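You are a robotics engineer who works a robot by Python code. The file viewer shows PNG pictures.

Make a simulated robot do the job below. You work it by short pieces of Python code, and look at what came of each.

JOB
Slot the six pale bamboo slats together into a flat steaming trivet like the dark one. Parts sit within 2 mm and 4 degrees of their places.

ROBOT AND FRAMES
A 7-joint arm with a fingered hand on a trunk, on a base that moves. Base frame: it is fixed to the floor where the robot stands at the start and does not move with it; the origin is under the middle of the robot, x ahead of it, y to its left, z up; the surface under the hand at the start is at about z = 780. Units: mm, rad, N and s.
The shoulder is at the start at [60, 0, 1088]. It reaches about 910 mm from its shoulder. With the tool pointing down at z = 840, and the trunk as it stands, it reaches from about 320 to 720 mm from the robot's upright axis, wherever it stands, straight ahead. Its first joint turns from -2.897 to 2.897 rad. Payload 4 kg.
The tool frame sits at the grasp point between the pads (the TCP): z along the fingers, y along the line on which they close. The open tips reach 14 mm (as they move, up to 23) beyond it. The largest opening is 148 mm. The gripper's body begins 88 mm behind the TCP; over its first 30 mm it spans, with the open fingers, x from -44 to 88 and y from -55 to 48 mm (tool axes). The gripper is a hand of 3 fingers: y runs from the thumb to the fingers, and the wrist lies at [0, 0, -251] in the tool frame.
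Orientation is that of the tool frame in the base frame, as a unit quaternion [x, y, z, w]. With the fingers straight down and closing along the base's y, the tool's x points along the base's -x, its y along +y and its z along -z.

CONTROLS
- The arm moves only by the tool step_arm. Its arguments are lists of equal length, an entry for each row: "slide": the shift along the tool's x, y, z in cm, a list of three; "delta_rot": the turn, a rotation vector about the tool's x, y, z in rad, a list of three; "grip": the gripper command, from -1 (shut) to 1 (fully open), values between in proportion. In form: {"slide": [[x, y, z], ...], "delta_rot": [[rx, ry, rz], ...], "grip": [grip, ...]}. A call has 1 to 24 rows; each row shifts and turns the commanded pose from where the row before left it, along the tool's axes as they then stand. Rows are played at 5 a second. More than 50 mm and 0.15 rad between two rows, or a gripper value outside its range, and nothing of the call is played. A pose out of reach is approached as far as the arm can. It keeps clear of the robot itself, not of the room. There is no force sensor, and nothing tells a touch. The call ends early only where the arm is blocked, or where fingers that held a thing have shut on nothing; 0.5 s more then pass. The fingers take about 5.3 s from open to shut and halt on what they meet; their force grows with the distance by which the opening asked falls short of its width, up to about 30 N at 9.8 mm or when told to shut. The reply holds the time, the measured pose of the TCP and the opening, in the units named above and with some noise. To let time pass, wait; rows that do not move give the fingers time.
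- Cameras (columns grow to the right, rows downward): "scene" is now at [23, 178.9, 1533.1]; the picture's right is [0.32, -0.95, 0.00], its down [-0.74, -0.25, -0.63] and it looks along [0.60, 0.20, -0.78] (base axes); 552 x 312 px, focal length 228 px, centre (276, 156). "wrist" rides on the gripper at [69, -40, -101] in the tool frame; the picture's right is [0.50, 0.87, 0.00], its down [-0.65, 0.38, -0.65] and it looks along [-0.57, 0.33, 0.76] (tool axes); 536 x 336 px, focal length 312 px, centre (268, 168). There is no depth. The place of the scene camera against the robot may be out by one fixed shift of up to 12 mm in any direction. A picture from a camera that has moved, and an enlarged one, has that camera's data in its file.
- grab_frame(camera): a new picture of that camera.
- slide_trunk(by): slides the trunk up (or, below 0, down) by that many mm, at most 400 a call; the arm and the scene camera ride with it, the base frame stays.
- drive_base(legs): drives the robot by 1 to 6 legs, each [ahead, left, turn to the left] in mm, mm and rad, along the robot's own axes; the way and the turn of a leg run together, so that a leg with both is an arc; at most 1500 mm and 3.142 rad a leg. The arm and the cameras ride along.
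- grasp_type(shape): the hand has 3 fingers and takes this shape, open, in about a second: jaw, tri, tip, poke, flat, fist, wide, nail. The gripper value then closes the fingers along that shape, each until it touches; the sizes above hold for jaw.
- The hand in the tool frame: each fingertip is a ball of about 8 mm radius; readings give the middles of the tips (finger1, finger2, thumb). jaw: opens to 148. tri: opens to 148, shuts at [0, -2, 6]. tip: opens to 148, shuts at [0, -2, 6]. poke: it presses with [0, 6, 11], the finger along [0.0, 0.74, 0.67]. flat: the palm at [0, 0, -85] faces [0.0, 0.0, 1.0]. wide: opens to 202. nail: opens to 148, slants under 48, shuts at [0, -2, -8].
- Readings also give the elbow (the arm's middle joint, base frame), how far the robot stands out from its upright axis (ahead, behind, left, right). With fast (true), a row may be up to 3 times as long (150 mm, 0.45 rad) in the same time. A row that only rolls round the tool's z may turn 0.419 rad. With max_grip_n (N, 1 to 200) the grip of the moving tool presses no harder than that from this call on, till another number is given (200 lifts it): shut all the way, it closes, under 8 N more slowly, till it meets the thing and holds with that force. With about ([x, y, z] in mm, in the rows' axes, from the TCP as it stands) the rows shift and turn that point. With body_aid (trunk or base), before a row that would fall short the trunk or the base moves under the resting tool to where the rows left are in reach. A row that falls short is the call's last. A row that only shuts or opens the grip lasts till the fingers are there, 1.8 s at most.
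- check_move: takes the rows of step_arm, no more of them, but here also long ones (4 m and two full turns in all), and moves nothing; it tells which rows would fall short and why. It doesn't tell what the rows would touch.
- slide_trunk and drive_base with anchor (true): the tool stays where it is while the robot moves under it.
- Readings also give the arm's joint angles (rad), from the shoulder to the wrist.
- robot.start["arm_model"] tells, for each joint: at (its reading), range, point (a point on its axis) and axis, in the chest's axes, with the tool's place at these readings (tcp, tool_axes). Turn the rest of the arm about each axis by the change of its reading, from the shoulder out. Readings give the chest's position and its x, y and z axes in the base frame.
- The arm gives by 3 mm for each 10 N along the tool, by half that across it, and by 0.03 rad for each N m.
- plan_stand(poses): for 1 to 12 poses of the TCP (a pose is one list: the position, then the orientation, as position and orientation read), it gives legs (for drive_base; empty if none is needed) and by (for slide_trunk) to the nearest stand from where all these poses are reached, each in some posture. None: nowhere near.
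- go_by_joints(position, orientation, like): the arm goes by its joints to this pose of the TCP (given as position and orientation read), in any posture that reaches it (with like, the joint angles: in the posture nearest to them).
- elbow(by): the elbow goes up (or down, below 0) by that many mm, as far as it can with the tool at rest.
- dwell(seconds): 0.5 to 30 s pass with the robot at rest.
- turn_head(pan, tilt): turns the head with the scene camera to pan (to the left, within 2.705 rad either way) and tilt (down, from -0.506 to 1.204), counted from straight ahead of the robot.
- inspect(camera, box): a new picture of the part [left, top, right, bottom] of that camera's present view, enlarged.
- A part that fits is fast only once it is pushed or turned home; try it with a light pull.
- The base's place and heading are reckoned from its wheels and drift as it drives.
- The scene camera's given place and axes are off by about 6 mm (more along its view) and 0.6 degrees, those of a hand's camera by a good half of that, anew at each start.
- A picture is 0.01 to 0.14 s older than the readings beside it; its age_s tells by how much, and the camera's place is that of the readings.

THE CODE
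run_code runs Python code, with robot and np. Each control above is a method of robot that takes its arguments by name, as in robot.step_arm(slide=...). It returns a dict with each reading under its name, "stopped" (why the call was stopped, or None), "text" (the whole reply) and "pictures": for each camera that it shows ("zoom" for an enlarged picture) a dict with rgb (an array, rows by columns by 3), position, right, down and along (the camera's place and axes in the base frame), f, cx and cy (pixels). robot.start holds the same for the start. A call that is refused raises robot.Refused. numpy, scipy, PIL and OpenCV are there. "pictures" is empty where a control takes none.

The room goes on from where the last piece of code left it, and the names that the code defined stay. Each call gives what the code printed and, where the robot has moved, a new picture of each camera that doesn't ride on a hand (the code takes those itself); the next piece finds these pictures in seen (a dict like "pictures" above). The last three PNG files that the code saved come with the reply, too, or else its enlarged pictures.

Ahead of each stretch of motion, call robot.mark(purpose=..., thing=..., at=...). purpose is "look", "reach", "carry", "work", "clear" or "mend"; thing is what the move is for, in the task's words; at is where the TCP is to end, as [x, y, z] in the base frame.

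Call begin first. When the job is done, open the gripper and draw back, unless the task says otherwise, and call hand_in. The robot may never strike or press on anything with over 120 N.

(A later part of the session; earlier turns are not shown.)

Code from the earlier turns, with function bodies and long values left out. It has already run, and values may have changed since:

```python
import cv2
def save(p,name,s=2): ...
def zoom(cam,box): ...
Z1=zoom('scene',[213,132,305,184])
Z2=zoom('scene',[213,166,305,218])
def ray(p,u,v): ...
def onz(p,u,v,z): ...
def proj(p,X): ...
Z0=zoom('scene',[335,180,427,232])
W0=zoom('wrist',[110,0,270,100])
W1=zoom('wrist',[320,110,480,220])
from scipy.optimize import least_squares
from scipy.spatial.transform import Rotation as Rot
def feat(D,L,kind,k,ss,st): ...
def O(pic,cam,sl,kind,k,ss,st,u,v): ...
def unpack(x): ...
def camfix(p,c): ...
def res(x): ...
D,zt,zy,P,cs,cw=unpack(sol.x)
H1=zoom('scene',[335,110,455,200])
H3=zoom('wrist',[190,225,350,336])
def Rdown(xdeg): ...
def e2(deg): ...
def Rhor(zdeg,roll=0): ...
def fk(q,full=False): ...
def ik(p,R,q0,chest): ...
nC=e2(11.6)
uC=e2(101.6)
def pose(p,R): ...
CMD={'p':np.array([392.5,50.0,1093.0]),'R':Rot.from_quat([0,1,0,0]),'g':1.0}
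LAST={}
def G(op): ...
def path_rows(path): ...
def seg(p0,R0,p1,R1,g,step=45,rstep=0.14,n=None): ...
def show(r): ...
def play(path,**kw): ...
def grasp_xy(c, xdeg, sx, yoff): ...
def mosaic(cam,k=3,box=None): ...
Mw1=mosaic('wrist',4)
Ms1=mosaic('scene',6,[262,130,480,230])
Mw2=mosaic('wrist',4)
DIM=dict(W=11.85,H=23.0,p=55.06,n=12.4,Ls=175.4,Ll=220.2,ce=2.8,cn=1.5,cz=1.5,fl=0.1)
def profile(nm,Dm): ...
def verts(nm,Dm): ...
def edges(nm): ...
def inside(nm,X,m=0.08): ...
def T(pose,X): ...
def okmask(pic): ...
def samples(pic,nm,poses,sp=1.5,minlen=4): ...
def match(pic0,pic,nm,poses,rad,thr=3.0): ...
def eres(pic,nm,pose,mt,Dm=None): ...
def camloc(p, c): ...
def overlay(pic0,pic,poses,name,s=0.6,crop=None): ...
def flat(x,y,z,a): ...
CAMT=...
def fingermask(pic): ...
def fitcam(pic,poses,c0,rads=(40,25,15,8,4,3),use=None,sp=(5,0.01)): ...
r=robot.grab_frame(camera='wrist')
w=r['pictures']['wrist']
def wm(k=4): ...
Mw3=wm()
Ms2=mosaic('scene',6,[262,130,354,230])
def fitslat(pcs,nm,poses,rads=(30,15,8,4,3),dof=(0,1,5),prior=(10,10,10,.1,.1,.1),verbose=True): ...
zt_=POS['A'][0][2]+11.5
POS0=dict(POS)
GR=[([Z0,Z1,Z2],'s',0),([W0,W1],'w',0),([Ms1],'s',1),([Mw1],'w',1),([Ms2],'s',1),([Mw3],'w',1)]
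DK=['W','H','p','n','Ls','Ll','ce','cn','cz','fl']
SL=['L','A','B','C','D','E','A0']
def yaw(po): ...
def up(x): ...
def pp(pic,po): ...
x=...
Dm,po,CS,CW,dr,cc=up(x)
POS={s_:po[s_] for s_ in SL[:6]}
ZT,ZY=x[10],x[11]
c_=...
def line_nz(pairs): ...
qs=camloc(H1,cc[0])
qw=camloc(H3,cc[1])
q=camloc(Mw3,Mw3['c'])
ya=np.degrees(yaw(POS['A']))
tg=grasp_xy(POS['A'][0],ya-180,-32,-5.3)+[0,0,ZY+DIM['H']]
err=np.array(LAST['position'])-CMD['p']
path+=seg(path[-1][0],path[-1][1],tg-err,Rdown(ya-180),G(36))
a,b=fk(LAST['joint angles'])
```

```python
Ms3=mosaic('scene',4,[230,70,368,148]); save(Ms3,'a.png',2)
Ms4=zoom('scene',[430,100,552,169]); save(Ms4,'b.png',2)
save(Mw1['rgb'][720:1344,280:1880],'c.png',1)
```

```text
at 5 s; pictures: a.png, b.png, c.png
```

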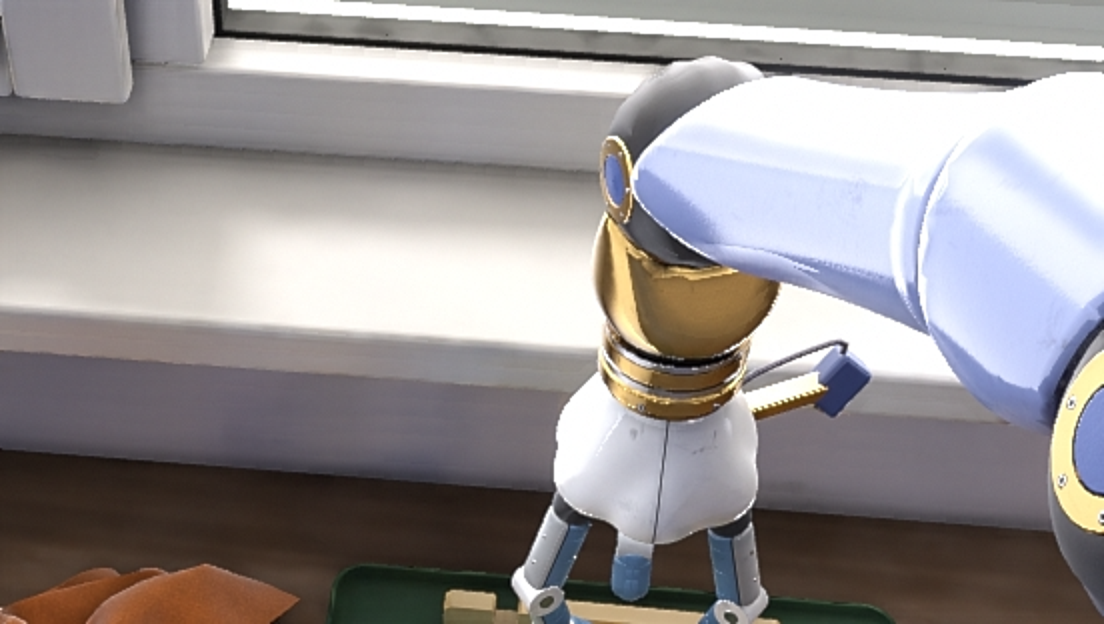

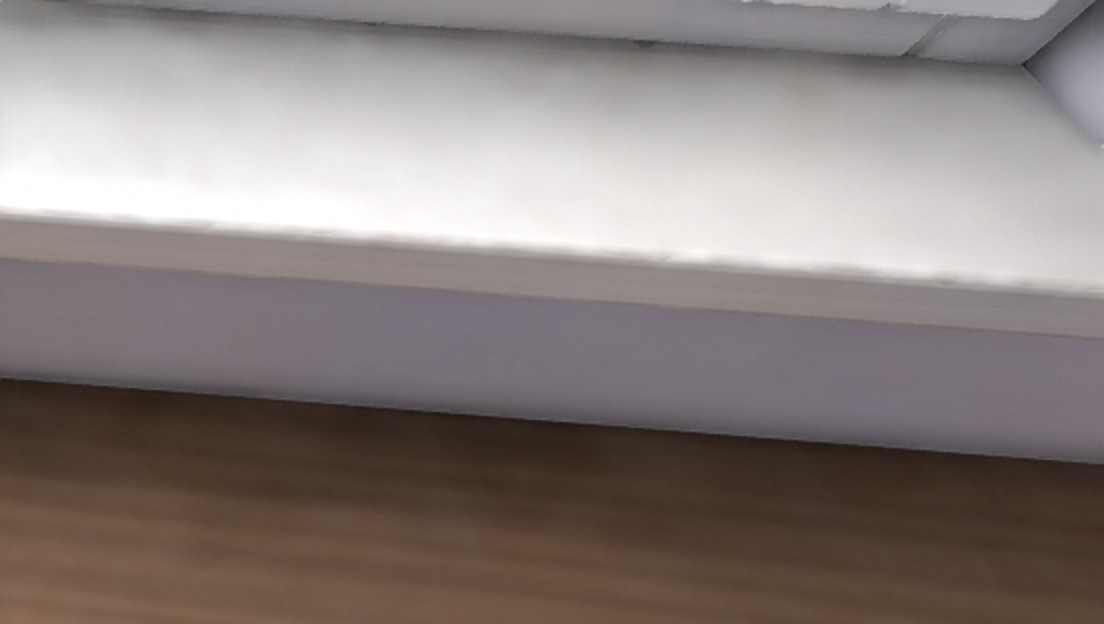

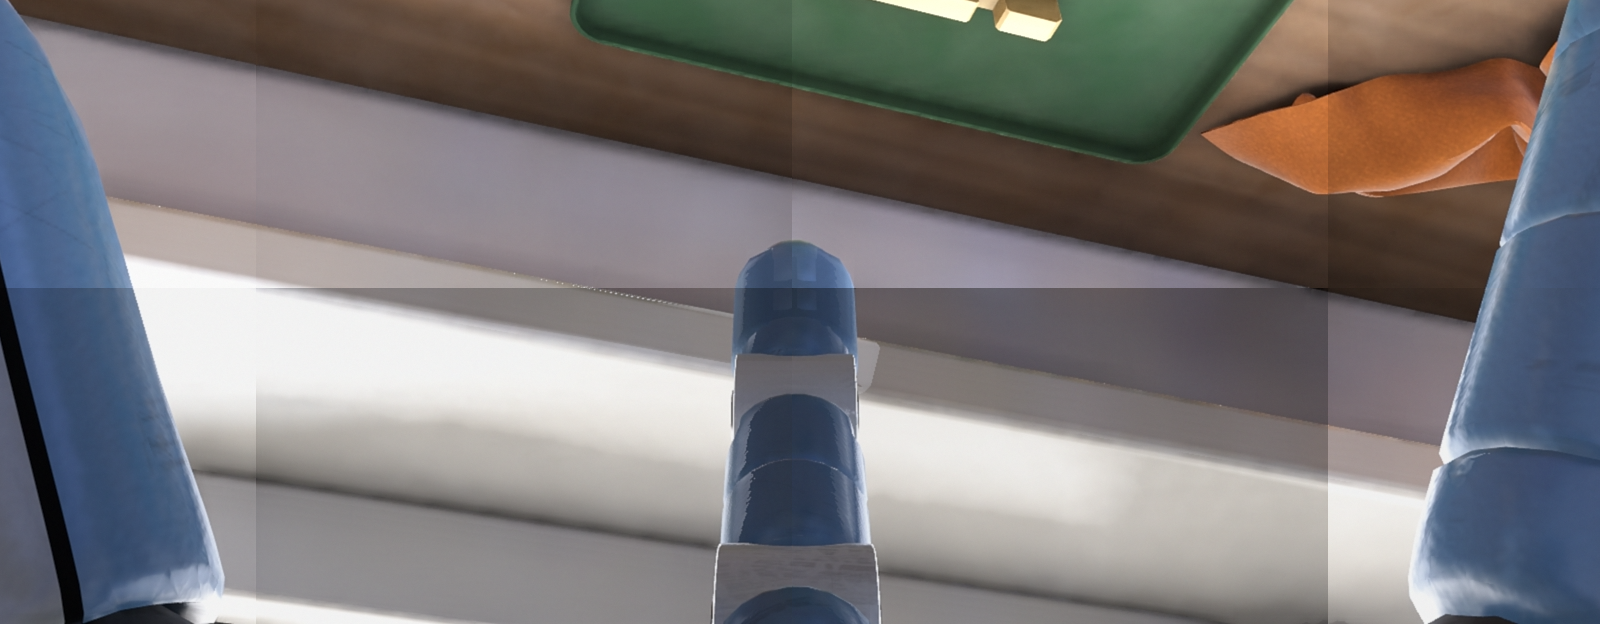

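```python
qs=camloc(Ms3,cc[4]); qw=camloc(Mw1,cc[3]); q4=camloc(Ms4,cc[4])
def tri(sp,wp):
    n1=np.cross(ray(qs,sp[0][0]/2,sp[0][1]/2),ray(qs,sp[1][0]/2,sp[1][1]/2))
    for u,v in wp:
        d=ray(qw,u+280,v+720); X=qw['position']+d*((qs['position']-qw['position'])@n1)/(d@n1); print(round(X@nC,1),round(X@uC,1),round(X[2],1))
print('sill bottom'); tri([(0,350),(1040,421)],[(160,206),(640,298),(1220,405)])
print('sill top'); tri([(0,312),(590,354)],[(160,260),(640,349),(1220,460)])
print('wall'); tri([(0,449),(1040,526)],[(160,47),(640,147),(1220,268)])
for X in (onz(qs,0,449/2,ZT),onz(qs,520,263,ZT),onz(q4,0,189,ZT),onz(q4,552,232,ZT),onz(qw,440,767,ZT),onz(qw,1500,988,ZT)): print(X@nC,X@uC)
print(proj(qs,camloc(Mw3,CW)['position'])*2)
```

```text
sill bottom
772.0 12.8 884.4
759.9 206.0 892.5
753.3 476.0 894.6
sill top
766.4 22.8 911.5
758.7 208.1 916.6
741.1 458.4 929.6
wall
813.8 -29.9 769.1
811.4 206.3 768.6
807.0 544.8 768.7
796.1912702124586 657.8845231013966
803.7096259537507 62.80418126563964
802.1061579680871 -237.44184774302892
805.7552340783598 -733.273776307042
803.4269475867318 -26.621009454729137
796.259431788376 535.666775491862
[815.74 401.35]
at 5 s; pictures: none, as the robot has not moved
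```

```python
def tcp():
    a,b=fk(LAST['joint angles']); C=Rot.from_matrix(np.array(LAST['chest axes']).T)
    return np.array(LAST['position']),Rot.from_quat(LAST['orientation'])
Rg=Rot.from_rotvec(-np.radians(6)*e2(ya))*Rdown(ya-180); print(Rg.apply([0,0,1])@nC)
gp=POS['A'][0]+e2(ya)*32+[0,0,DIM['H']/2-7.5]   # point between the pads
tg=gp-Rg.apply([0,-5.3,6])
robot.mark(purpose='reach',thing='first cross slat',at=[float(v) for v in tg])
Rerr=Rot.from_rotvec(np.radians([-0.3,0.25,0.4]))
r=play(seg(CMD['p'],CMD['R'],tg-err+[0,0,24],Rerr.inv()*Rg,G(36),step=22))
Mw4=wm(); Mw4['c']=fitcam(Mw4,POS,CW,(15,8,4,3)); overlay(Mw4,camloc(Mw4,Mw4['c']),POS,'b.png')
save(zoom('scene',[270,100,408,178]),'a.png')
```

```text
0.10452589031827604
stopped None
time_s 6.6
position [598.3, 465.4, 829.3]
opening 34.6
fingertips [[22.4, 12.3, 5.7], [-22.2, 11.5, 6.0], [-0.4, -26.8, 6.3]]
joint angles [-0.321, 1.14, 0.335, 0.958, -0.391, 0.995, -2.679]
chest position [-38.5, 177.5, 1087.7]
err [-2.76  0.38 -0.5 ] [-0.06  0.25  0.1 ]
fitcam [ 0.03 -1.29 -2.99] [-0.38 -0.37  0.5 ] med 0.6707356738914821 372
at 7 s; pictures: scene, b.png, a.png
```

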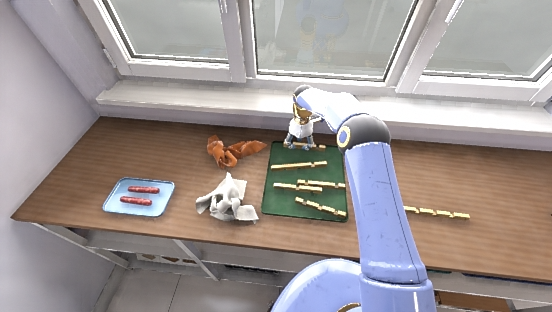

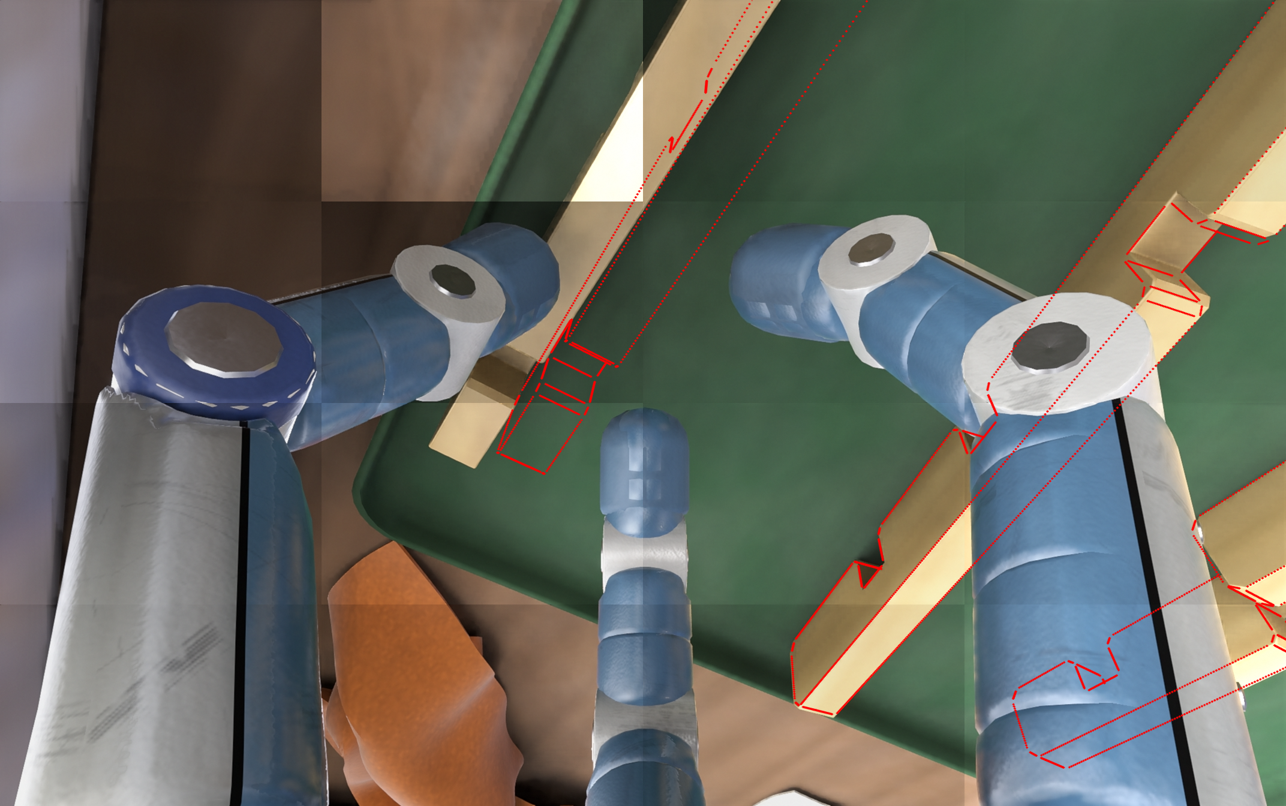

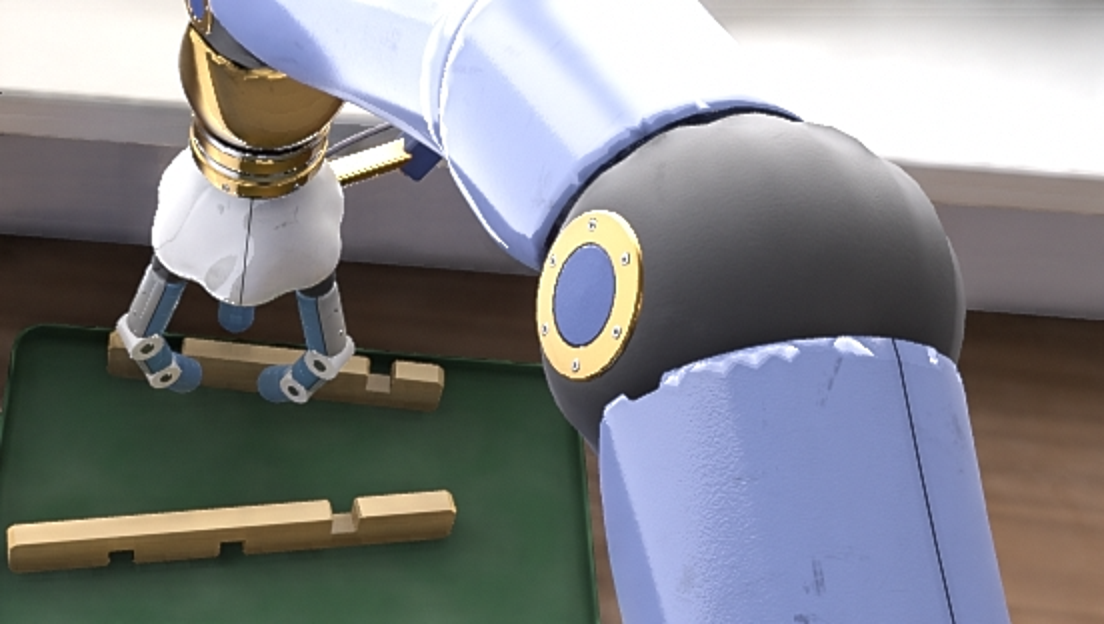

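```python
Mw5=wm(); oth={k:POS[k] for k in 'BCDE'}
Mw5['c']=fitcam(Mw5,oth,CW,(15,8,4,3),sp=(1.0,0.002)); q=camloc(Mw5,Mw5['c'])
Aold=POS['A']; zt_=Aold[0][2]+DIM['H']/2
a=(onz(q,429/.6,446/.6,zt_)+onz(q,475/.6,467/.6,zt_))/2; b=onz(q,686/.6,0,zt_)-onz(q,429/.6,446/.6,zt_); b/=np.linalg.norm(b)
c_=a+b*84.4; POS['A']=flat(c_[0],c_[1],Aold[0][2],np.arctan2(-b[1],-b[0]))
POS['A']=fitslat([(Mw5,q)],'A',POS,(10,5,3)); print(POS['A'][0]-Aold[0],POS['A'][0]@nC)
fitslat([(Mw5,q)],'A',POS,(10,5,3),dof=range(6))
overlay(Mw5,q,POS,'b.png',1,[400,0,1500,950])
w=robot.grab_frame(camera='wrist')['pictures']['wrist']; save(w,'a.png',2.4)
print(q['position']@nC,q['position'][2],[onz(q,u/.6,v/.6,ZT)@nC for u,v in [(100,0),(70,450)]],ray(q,0,0),ray(q,0,600))
save(zoom('scene',[270,125,362,177]),'c.png')
```

```text
fitcam [ 0.01 -1.32 -2.68] [-0.36 -0.3   0.52] med 0.6846657947872584 330
A [620.61 442.39 794.71] [99.31  0.    0.  ] med 0.50 226
[10.3   9.87  0.  ] 696.8881968740708
A [619.68 442.95 792.97] [99.2  -0.91  3.34] med 0.18 243
708.3400961274278 933.1942895903977 [np.float64(801.2482924983901), np.float64(801.9777981381883)] [ 0.42  0.54 -0.73] [ 0.25  0.79 -0.56]
at 7 s; pictures: b.png, a.png, c.png
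```

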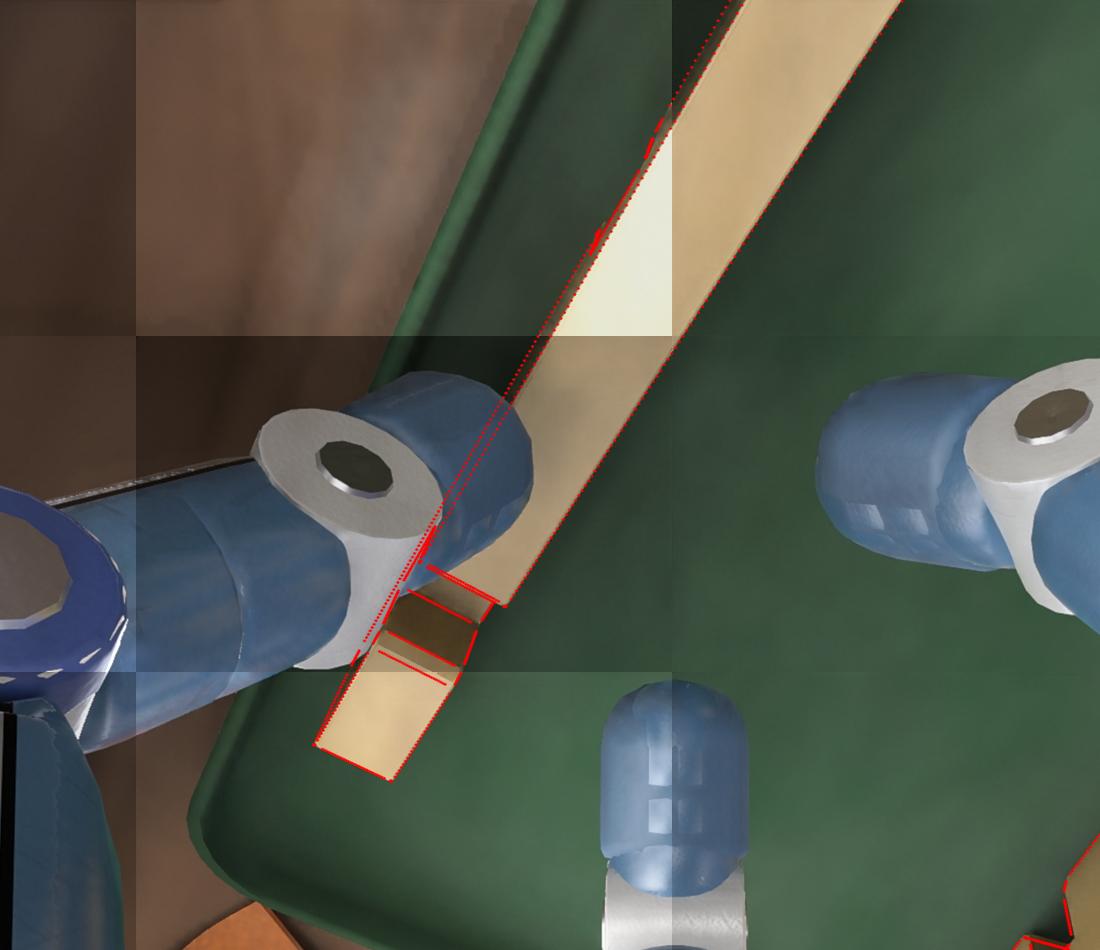

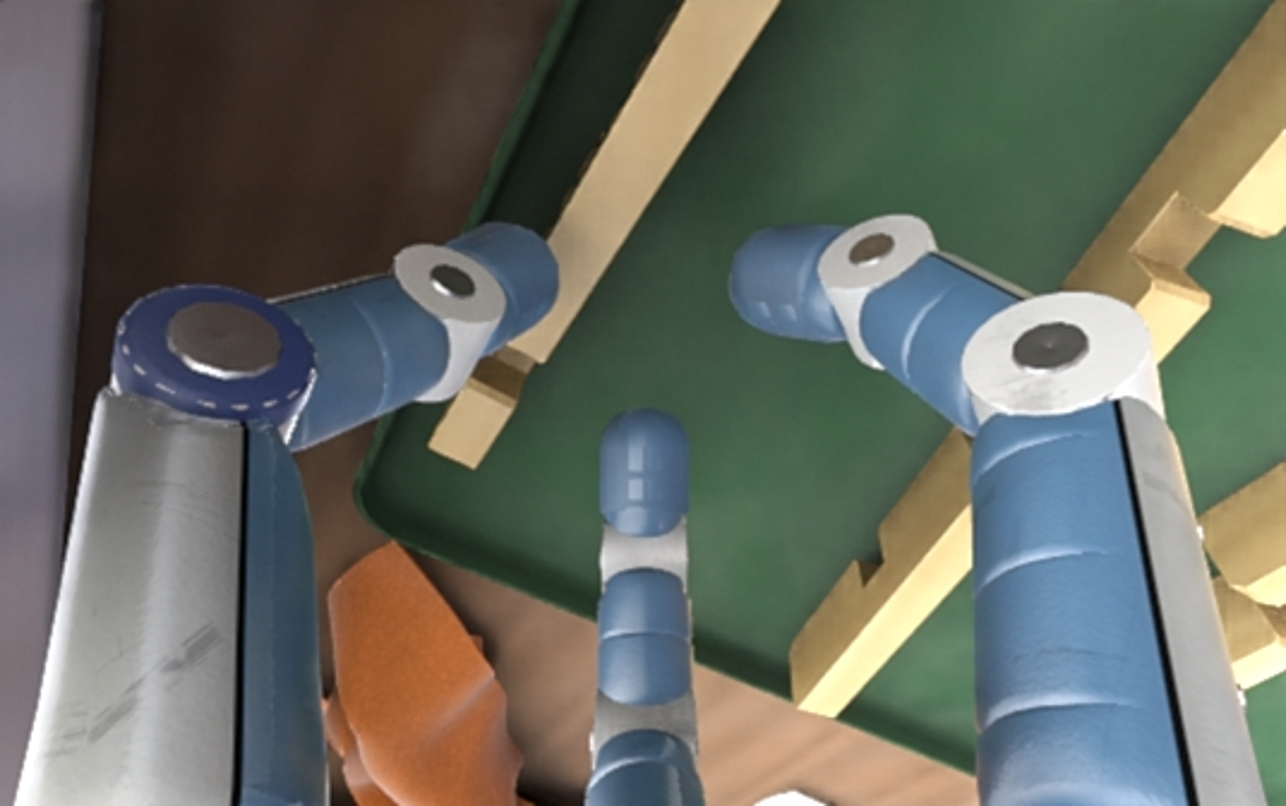

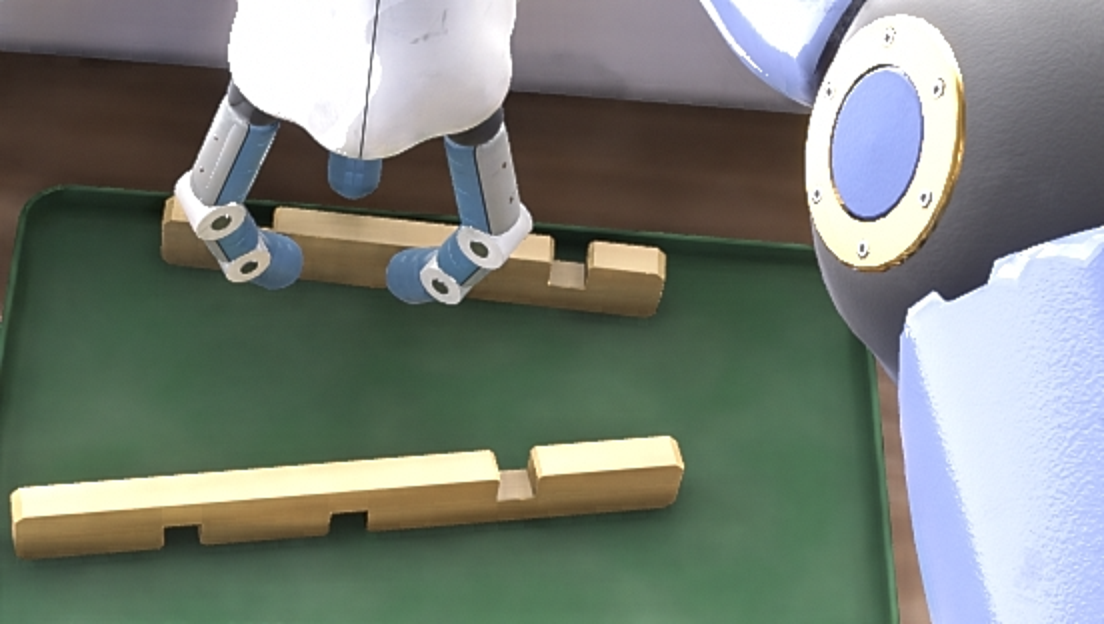

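```python
print('rim outer',line_nz([(camloc(Mw3,Mw3['c']),472,0),(camloc(Mw5,Mw5['c']),933,0)]))
def toolcam(pic,c=None):
    Rt=Rot.from_quat(pic['rd']['orientation']); 
    return camloc(dict(CAMT,f=pic['f'],cx=pic['cx'],cy=pic['cy']),CW if c is None else c)
for m in (Mw3,Mw5):
    Rt=Rot.from_quat(m['rd']['orientation']); print(Rt.inv().apply(m['position']-m['rd']['position']),np.round(Rt.inv().apply([m['right'],m['down'],m['along']]),4).tolist())
print(robot.start['position'],Rot.from_quat(robot.start['orientation']).inv().apply(W0['position']-robot.start['position']))
def balls(pic,name,c=None,crop=(650,300,1550,950),s=1.4):
    q=toolcam(pic,c); im=pic['rgb'].copy()
    for t in pic['tips']:
        d=t-q['position']; D_=np.linalg.norm(d); d/=D_; a=np.cross(d,[0,0,1]); a/=np.linalg.norm(a); b=np.cross(d,a)
        th=np.linspace(0,6.283,60)[:,None]
        for u,v in proj(q,t+8*(a*np.cos(th)+b*np.sin(th))): cv2.circle(im,(int(u),int(v)),1,(255,0,0),-1)
    save(im[crop[1]:crop[3],crop[0]:crop[2]],name,s)
balls(Mw5,'a.png'); balls(Mw3,'b.png')
Mw1['rd']=Mw3['rd']; balls(Mw1,'c.png',crop=(0,0,2144,1344),s=0.7)
```

```text
rim outer [719.75 794.38]
[  69.45  -37.52 -100.19] [[0.4957, 0.8684, 0.0071], [-0.6554, 0.3796, -0.653], [-0.5699, 0.319, 0.7574]]
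[ 73.27 -39.06 -99.34] [[0.4995, 0.8663, -0.0004], [-0.6555, 0.3776, -0.6539], [-0.5663, 0.3269, 0.7565]]
[392.2, 50.2, 1092.6] [ 67.5  -41.4  -99.65]
at 7 s; pictures: a.png, b.png, c.png
```

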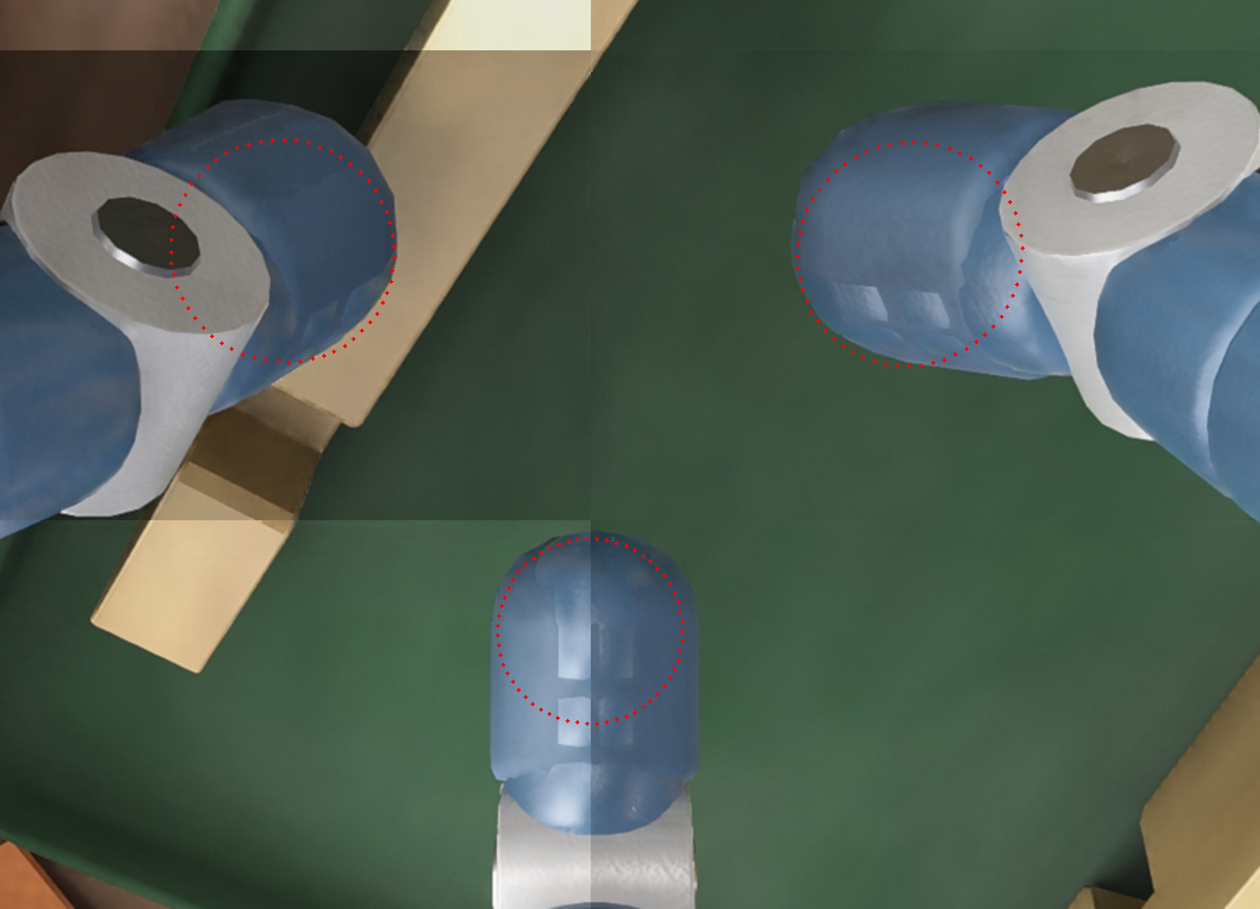

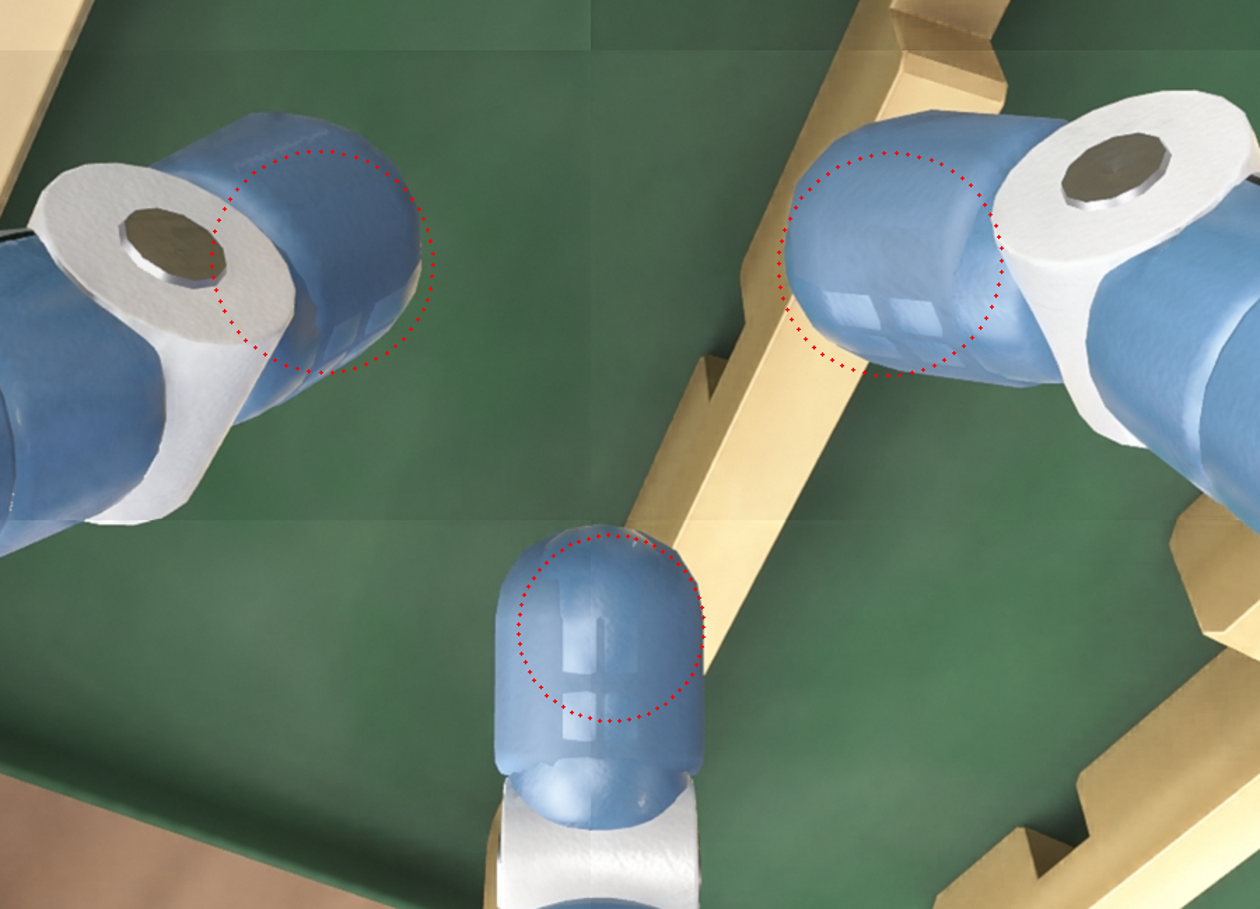

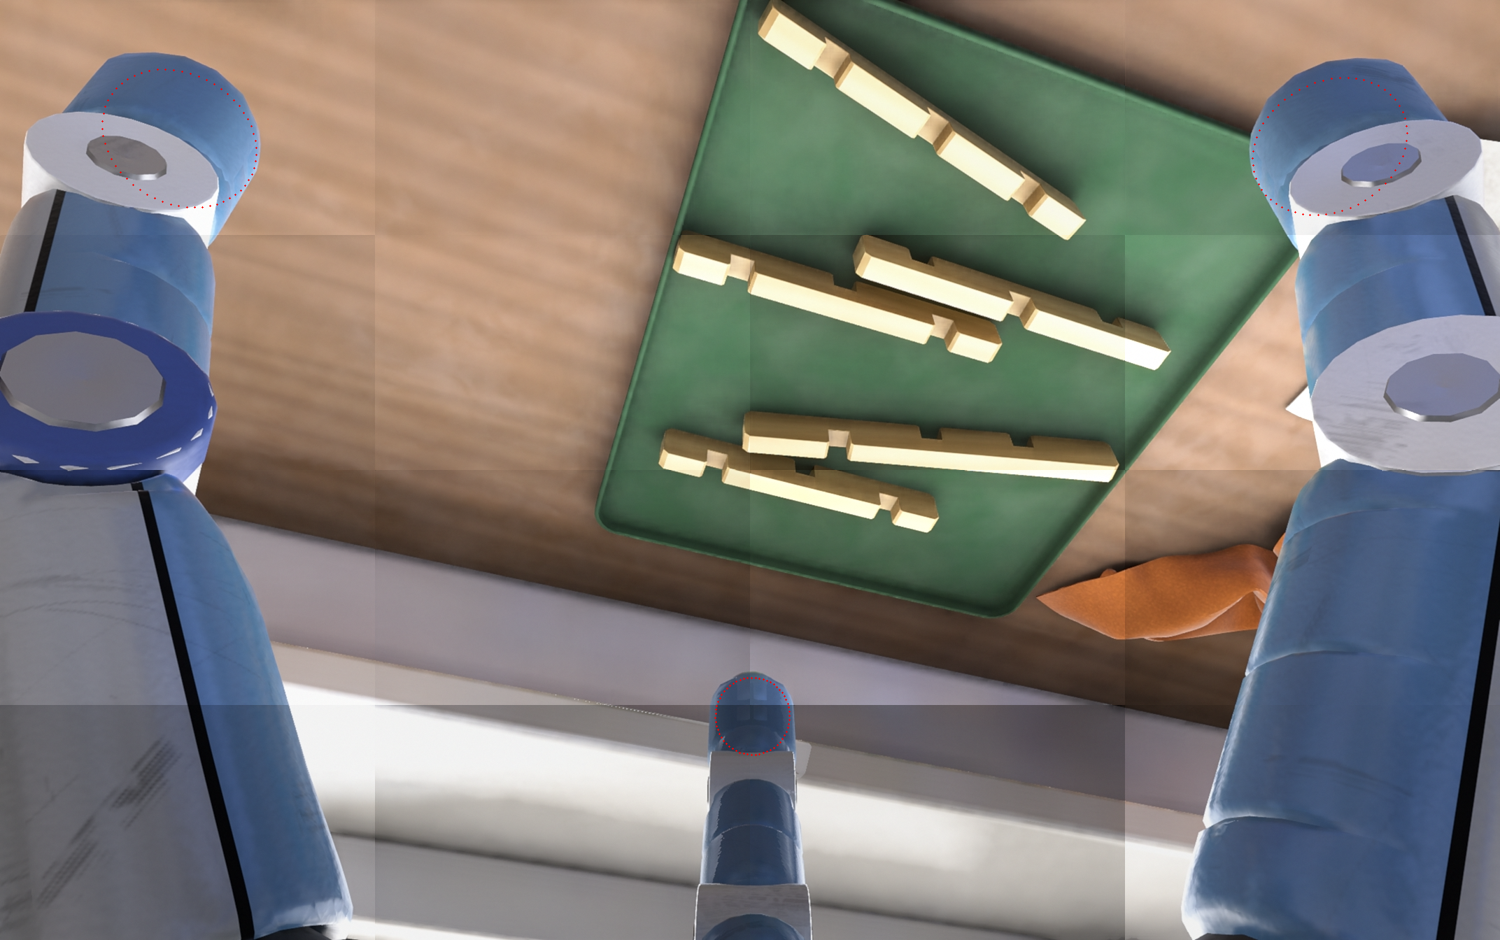

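```python
def B_(q): return Rot.from_matrix(np.stack([q['right'],q['down'],q['along']],1))
def toolpose(pic):
    q=camloc(pic,pic['c']); t=camloc(dict(CAMT,f=1,cx=0,cy=0),CW); R=B_(q)*B_(t).inv()
    return q['position']-R.apply(t['position']),R
ERR={}
def seterr(pic):
    p,R=toolpose(pic); ERR['p']=p-CMD['p']; ERR['R']=R*CMD['R'].inv(); print('tool by picture',p,'err',ERR['p'],np.degrees(ERR['R'].as_rotvec()))
def C(p,R): return np.array(p,float)-ERR['p'],ERR['R'].inv()*R
def go(*wps,**kw):
    path=[]; p,R=CMD['p'],CMD['R']
    for w_ in wps:
        p2,R2=C(w_[0],w_[1]); path+=seg(p,R,p2,R2,w_[2],**(w_[3] if len(w_)>3 else {})); p,R=p2,R2
    return path
def intool(pic,po):
    p,R=toolpose(pic); return R.inv().apply(po[0]-p),R.inv()*po[1]
print(robot.grab_frame(camera='wrist').keys())
seterr(Mw5); ERR['R']=Rot.from_rotvec(0.5*ERR['R'].as_rotvec())
ya=np.degrees(yaw(POS['A']))
Rg=Rot.from_rotvec(-np.radians(10)*e2(ya))*Rdown(ya-180)
gp=POS['A'][0]+e2(ya)*32+[0,0,DIM['H']/2-7.0]
tg=gp-Rg.apply([0,-5.8,6])
robot.mark(purpose='reach',thing='first cross slat',at=[float(v) for v in tg])
r=play(go((tg+[0,0,19],Rg,G(32),dict(n=2)),(tg+[0,0,3],Rg,G(32),dict(n=3))))
Mw6=wm(); Mw6['c']=fitcam(Mw6,POS,CW,(25,15,8,4,3),sp=(2,0.004)); overlay(Mw6,camloc(Mw6,Mw6['c']),POS,'b.png'); seterr(Mw6)
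a,b=intool(Mw6,POS['A']); print(a,b.as_euler('ZYX',degrees=True))
save(zoom('scene',[270,125,362,177]),'c.png')
```

```text
dict_keys(['stopped', 'text', 'taken', 'pictures'])
tool by picture [598.46 460.42 827.86] err [-2.6  -4.6  -1.94] [ 0.32  0.8  -0.52]
stopped None
time_s 7.8
position [609.4, 475.8, 808.3]
opening 31.6
fingertips [[20.4, 12.2, 6.0], [-20.5, 13.1, 6.2], [0.2, -23.2, 6.3]]
joint angles [-0.358, 1.171, 0.298, 0.96, -0.424, 0.895, -2.613]
chest position [-38.4, 177.6, 1087.7]
err [-1.97 -1.68 -0.93] [0.06 0.21 0.11]
fitcam [ 5.1   6.79 -8.18] [ 4.11 -1.94 -1.89] med 1.1511930317434618 380
tool by picture [610.62 469.31 812.58] err [-0.74 -8.17  3.35] [-1.22 -4.25 -0.06]
[27.51 -0.58 19.67] [-179.35    2.03 -165.63]
at 8 s; pictures: scene, b.png, c.png
```

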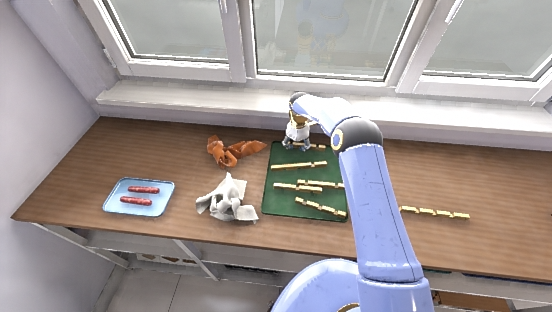

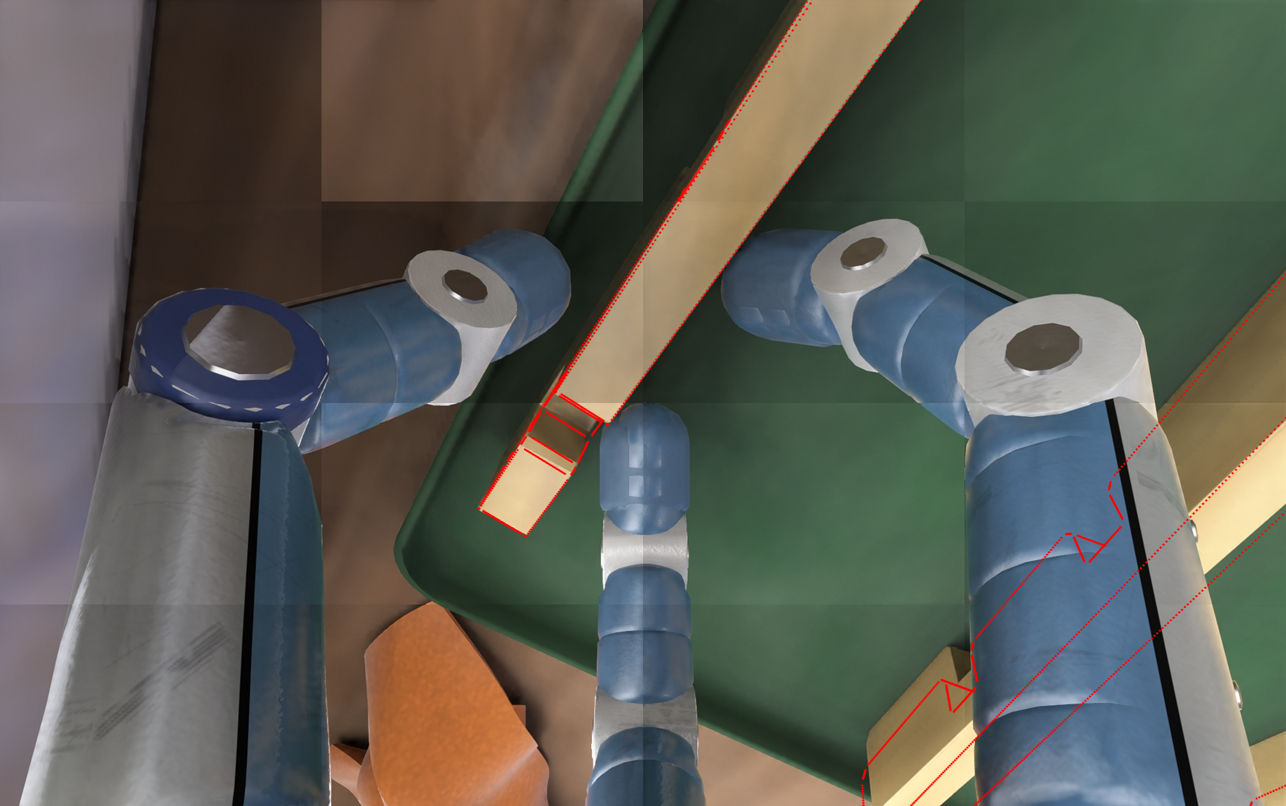

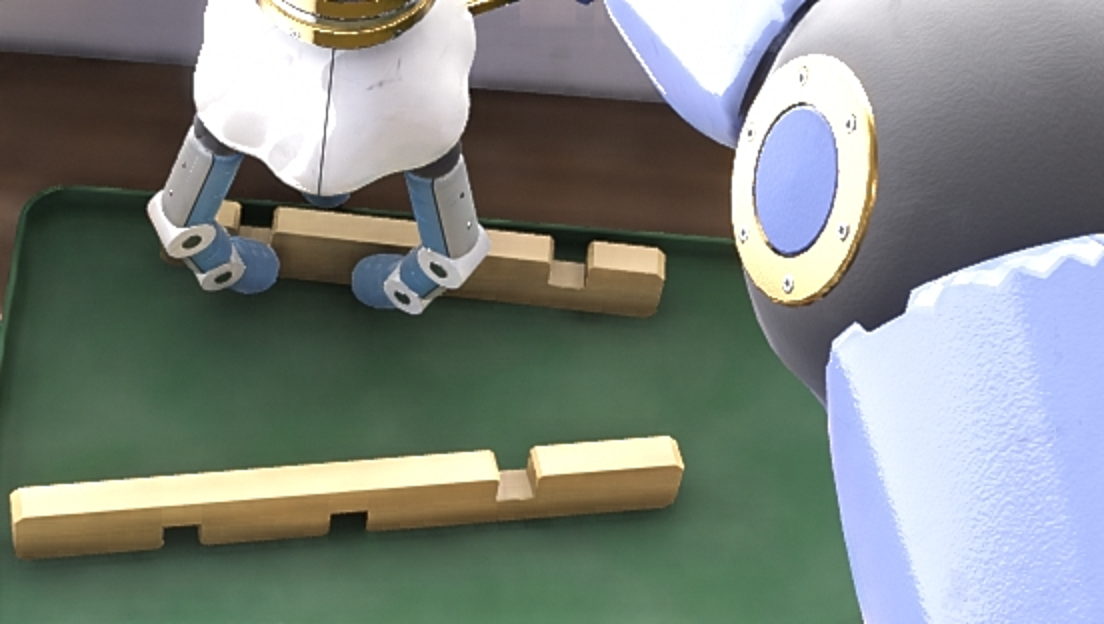

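```python
def fkpose(rd):
    a,b=fk(rd['joint angles']); Cc=Rot.from_matrix(np.array(rd['chest axes']).T); return Cc.apply(a)+rd['chest position'],Cc*b
def nomtool(pic):
    R=B_(pic)*B_(CAMT).inv(); return pic['position']-R.apply(CAMT['position']),R
for m in (Mw3,Mw5,Mw6):
    for nm,(p,R) in dict(rd=(np.array(m['rd']['position']),Rot.from_quat(m['rd']['orientation'])),fk=fkpose(m['rd']),cam=nomtool(m)).items():
        print(nm,p-m['cmd']['p'],np.degrees((R*m['cmd']['R'].inv()).as_rotvec()))
def rob(e,s): return np.sign(e)*np.sqrt(np.log1p((e/s)**2))
def ew(nm,m): return np.where(abs(m[0]-m[1])==len(profile(nm,DIM)),1.3,1)
def fitcam(pic,poses,c0,rads=(25,15,8,4,3),use=None,sp=(1.5,0.003),init=None):
    c=np.array(c0 if init is None else init,float)
    for rad in rads:
        for it in range(2):
            q=camloc(pic,c); M={n:match(pic,q,n,poses,rad) for n in (use or poses)}; M={n:m for n,m in M.items() if m}
            ee=lambda c:np.concatenate([eres(camloc(pic,c),n,poses[n],m) for n,m in M.items()])
            f=lambda c:np.r_[0.4*rob(ee(c),rad/2.5),(c[:3]-c0[:3])/sp[0],(c[3:]-c0[3:])/sp[1]]
            s=least_squares(f,c,x_scale=[1,1,1,.004,.004,.004]); c=s.x
    print('fitcam',c[:3],np.degrees(c[3:]),'med %.2f'%np.median(abs(ee(c))),len(s.fun)); return c
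Mw6['c']=fitcam(Mw6,POS,CW,use='B'); overlay(Mw6,camloc(Mw6,Mw6['c']),POS,'b.png'); seterr(Mw6)
overlay(Mw6,camloc(Mw6,CW),POS,'a.png')
```

```text
rd [-2.75 -2.26 -1.5 ] [-0.36  0.29  0.44]
fk [-2.08 -2.24 -1.37] [-0.19  0.17  0.35]
cam [-4.1  -2.68 -2.49] [-0.19 -0.1   0.16]
rd [-2.76  0.38 -0.5 ] [-0.06  0.25  0.1 ]
fk [-1.84 -1.65 -0.84] [-0.04  0.35  0.06]
cam [-2.63 -4.05 -2.35] [-0.13  0.23  0.06]
rd [-1.97 -1.68 -0.93] [0.06 0.21 0.11]
fk [-0.6  -2.29 -0.29] [-0.03  0.2   0.13]
cam [-2.96 -2.53 -0.8 ] [0.02 0.23 0.17]
fitcam [-0.83 -0.08 -1.69] [ 0.36 -0.05 -0.04] med 0.15 65
tool by picture [608.61 474.83 807.9 ] err [-2.76 -2.65 -1.33] [-0.02  0.18  0.12]
at 8 s; pictures: b.png, a.png
```

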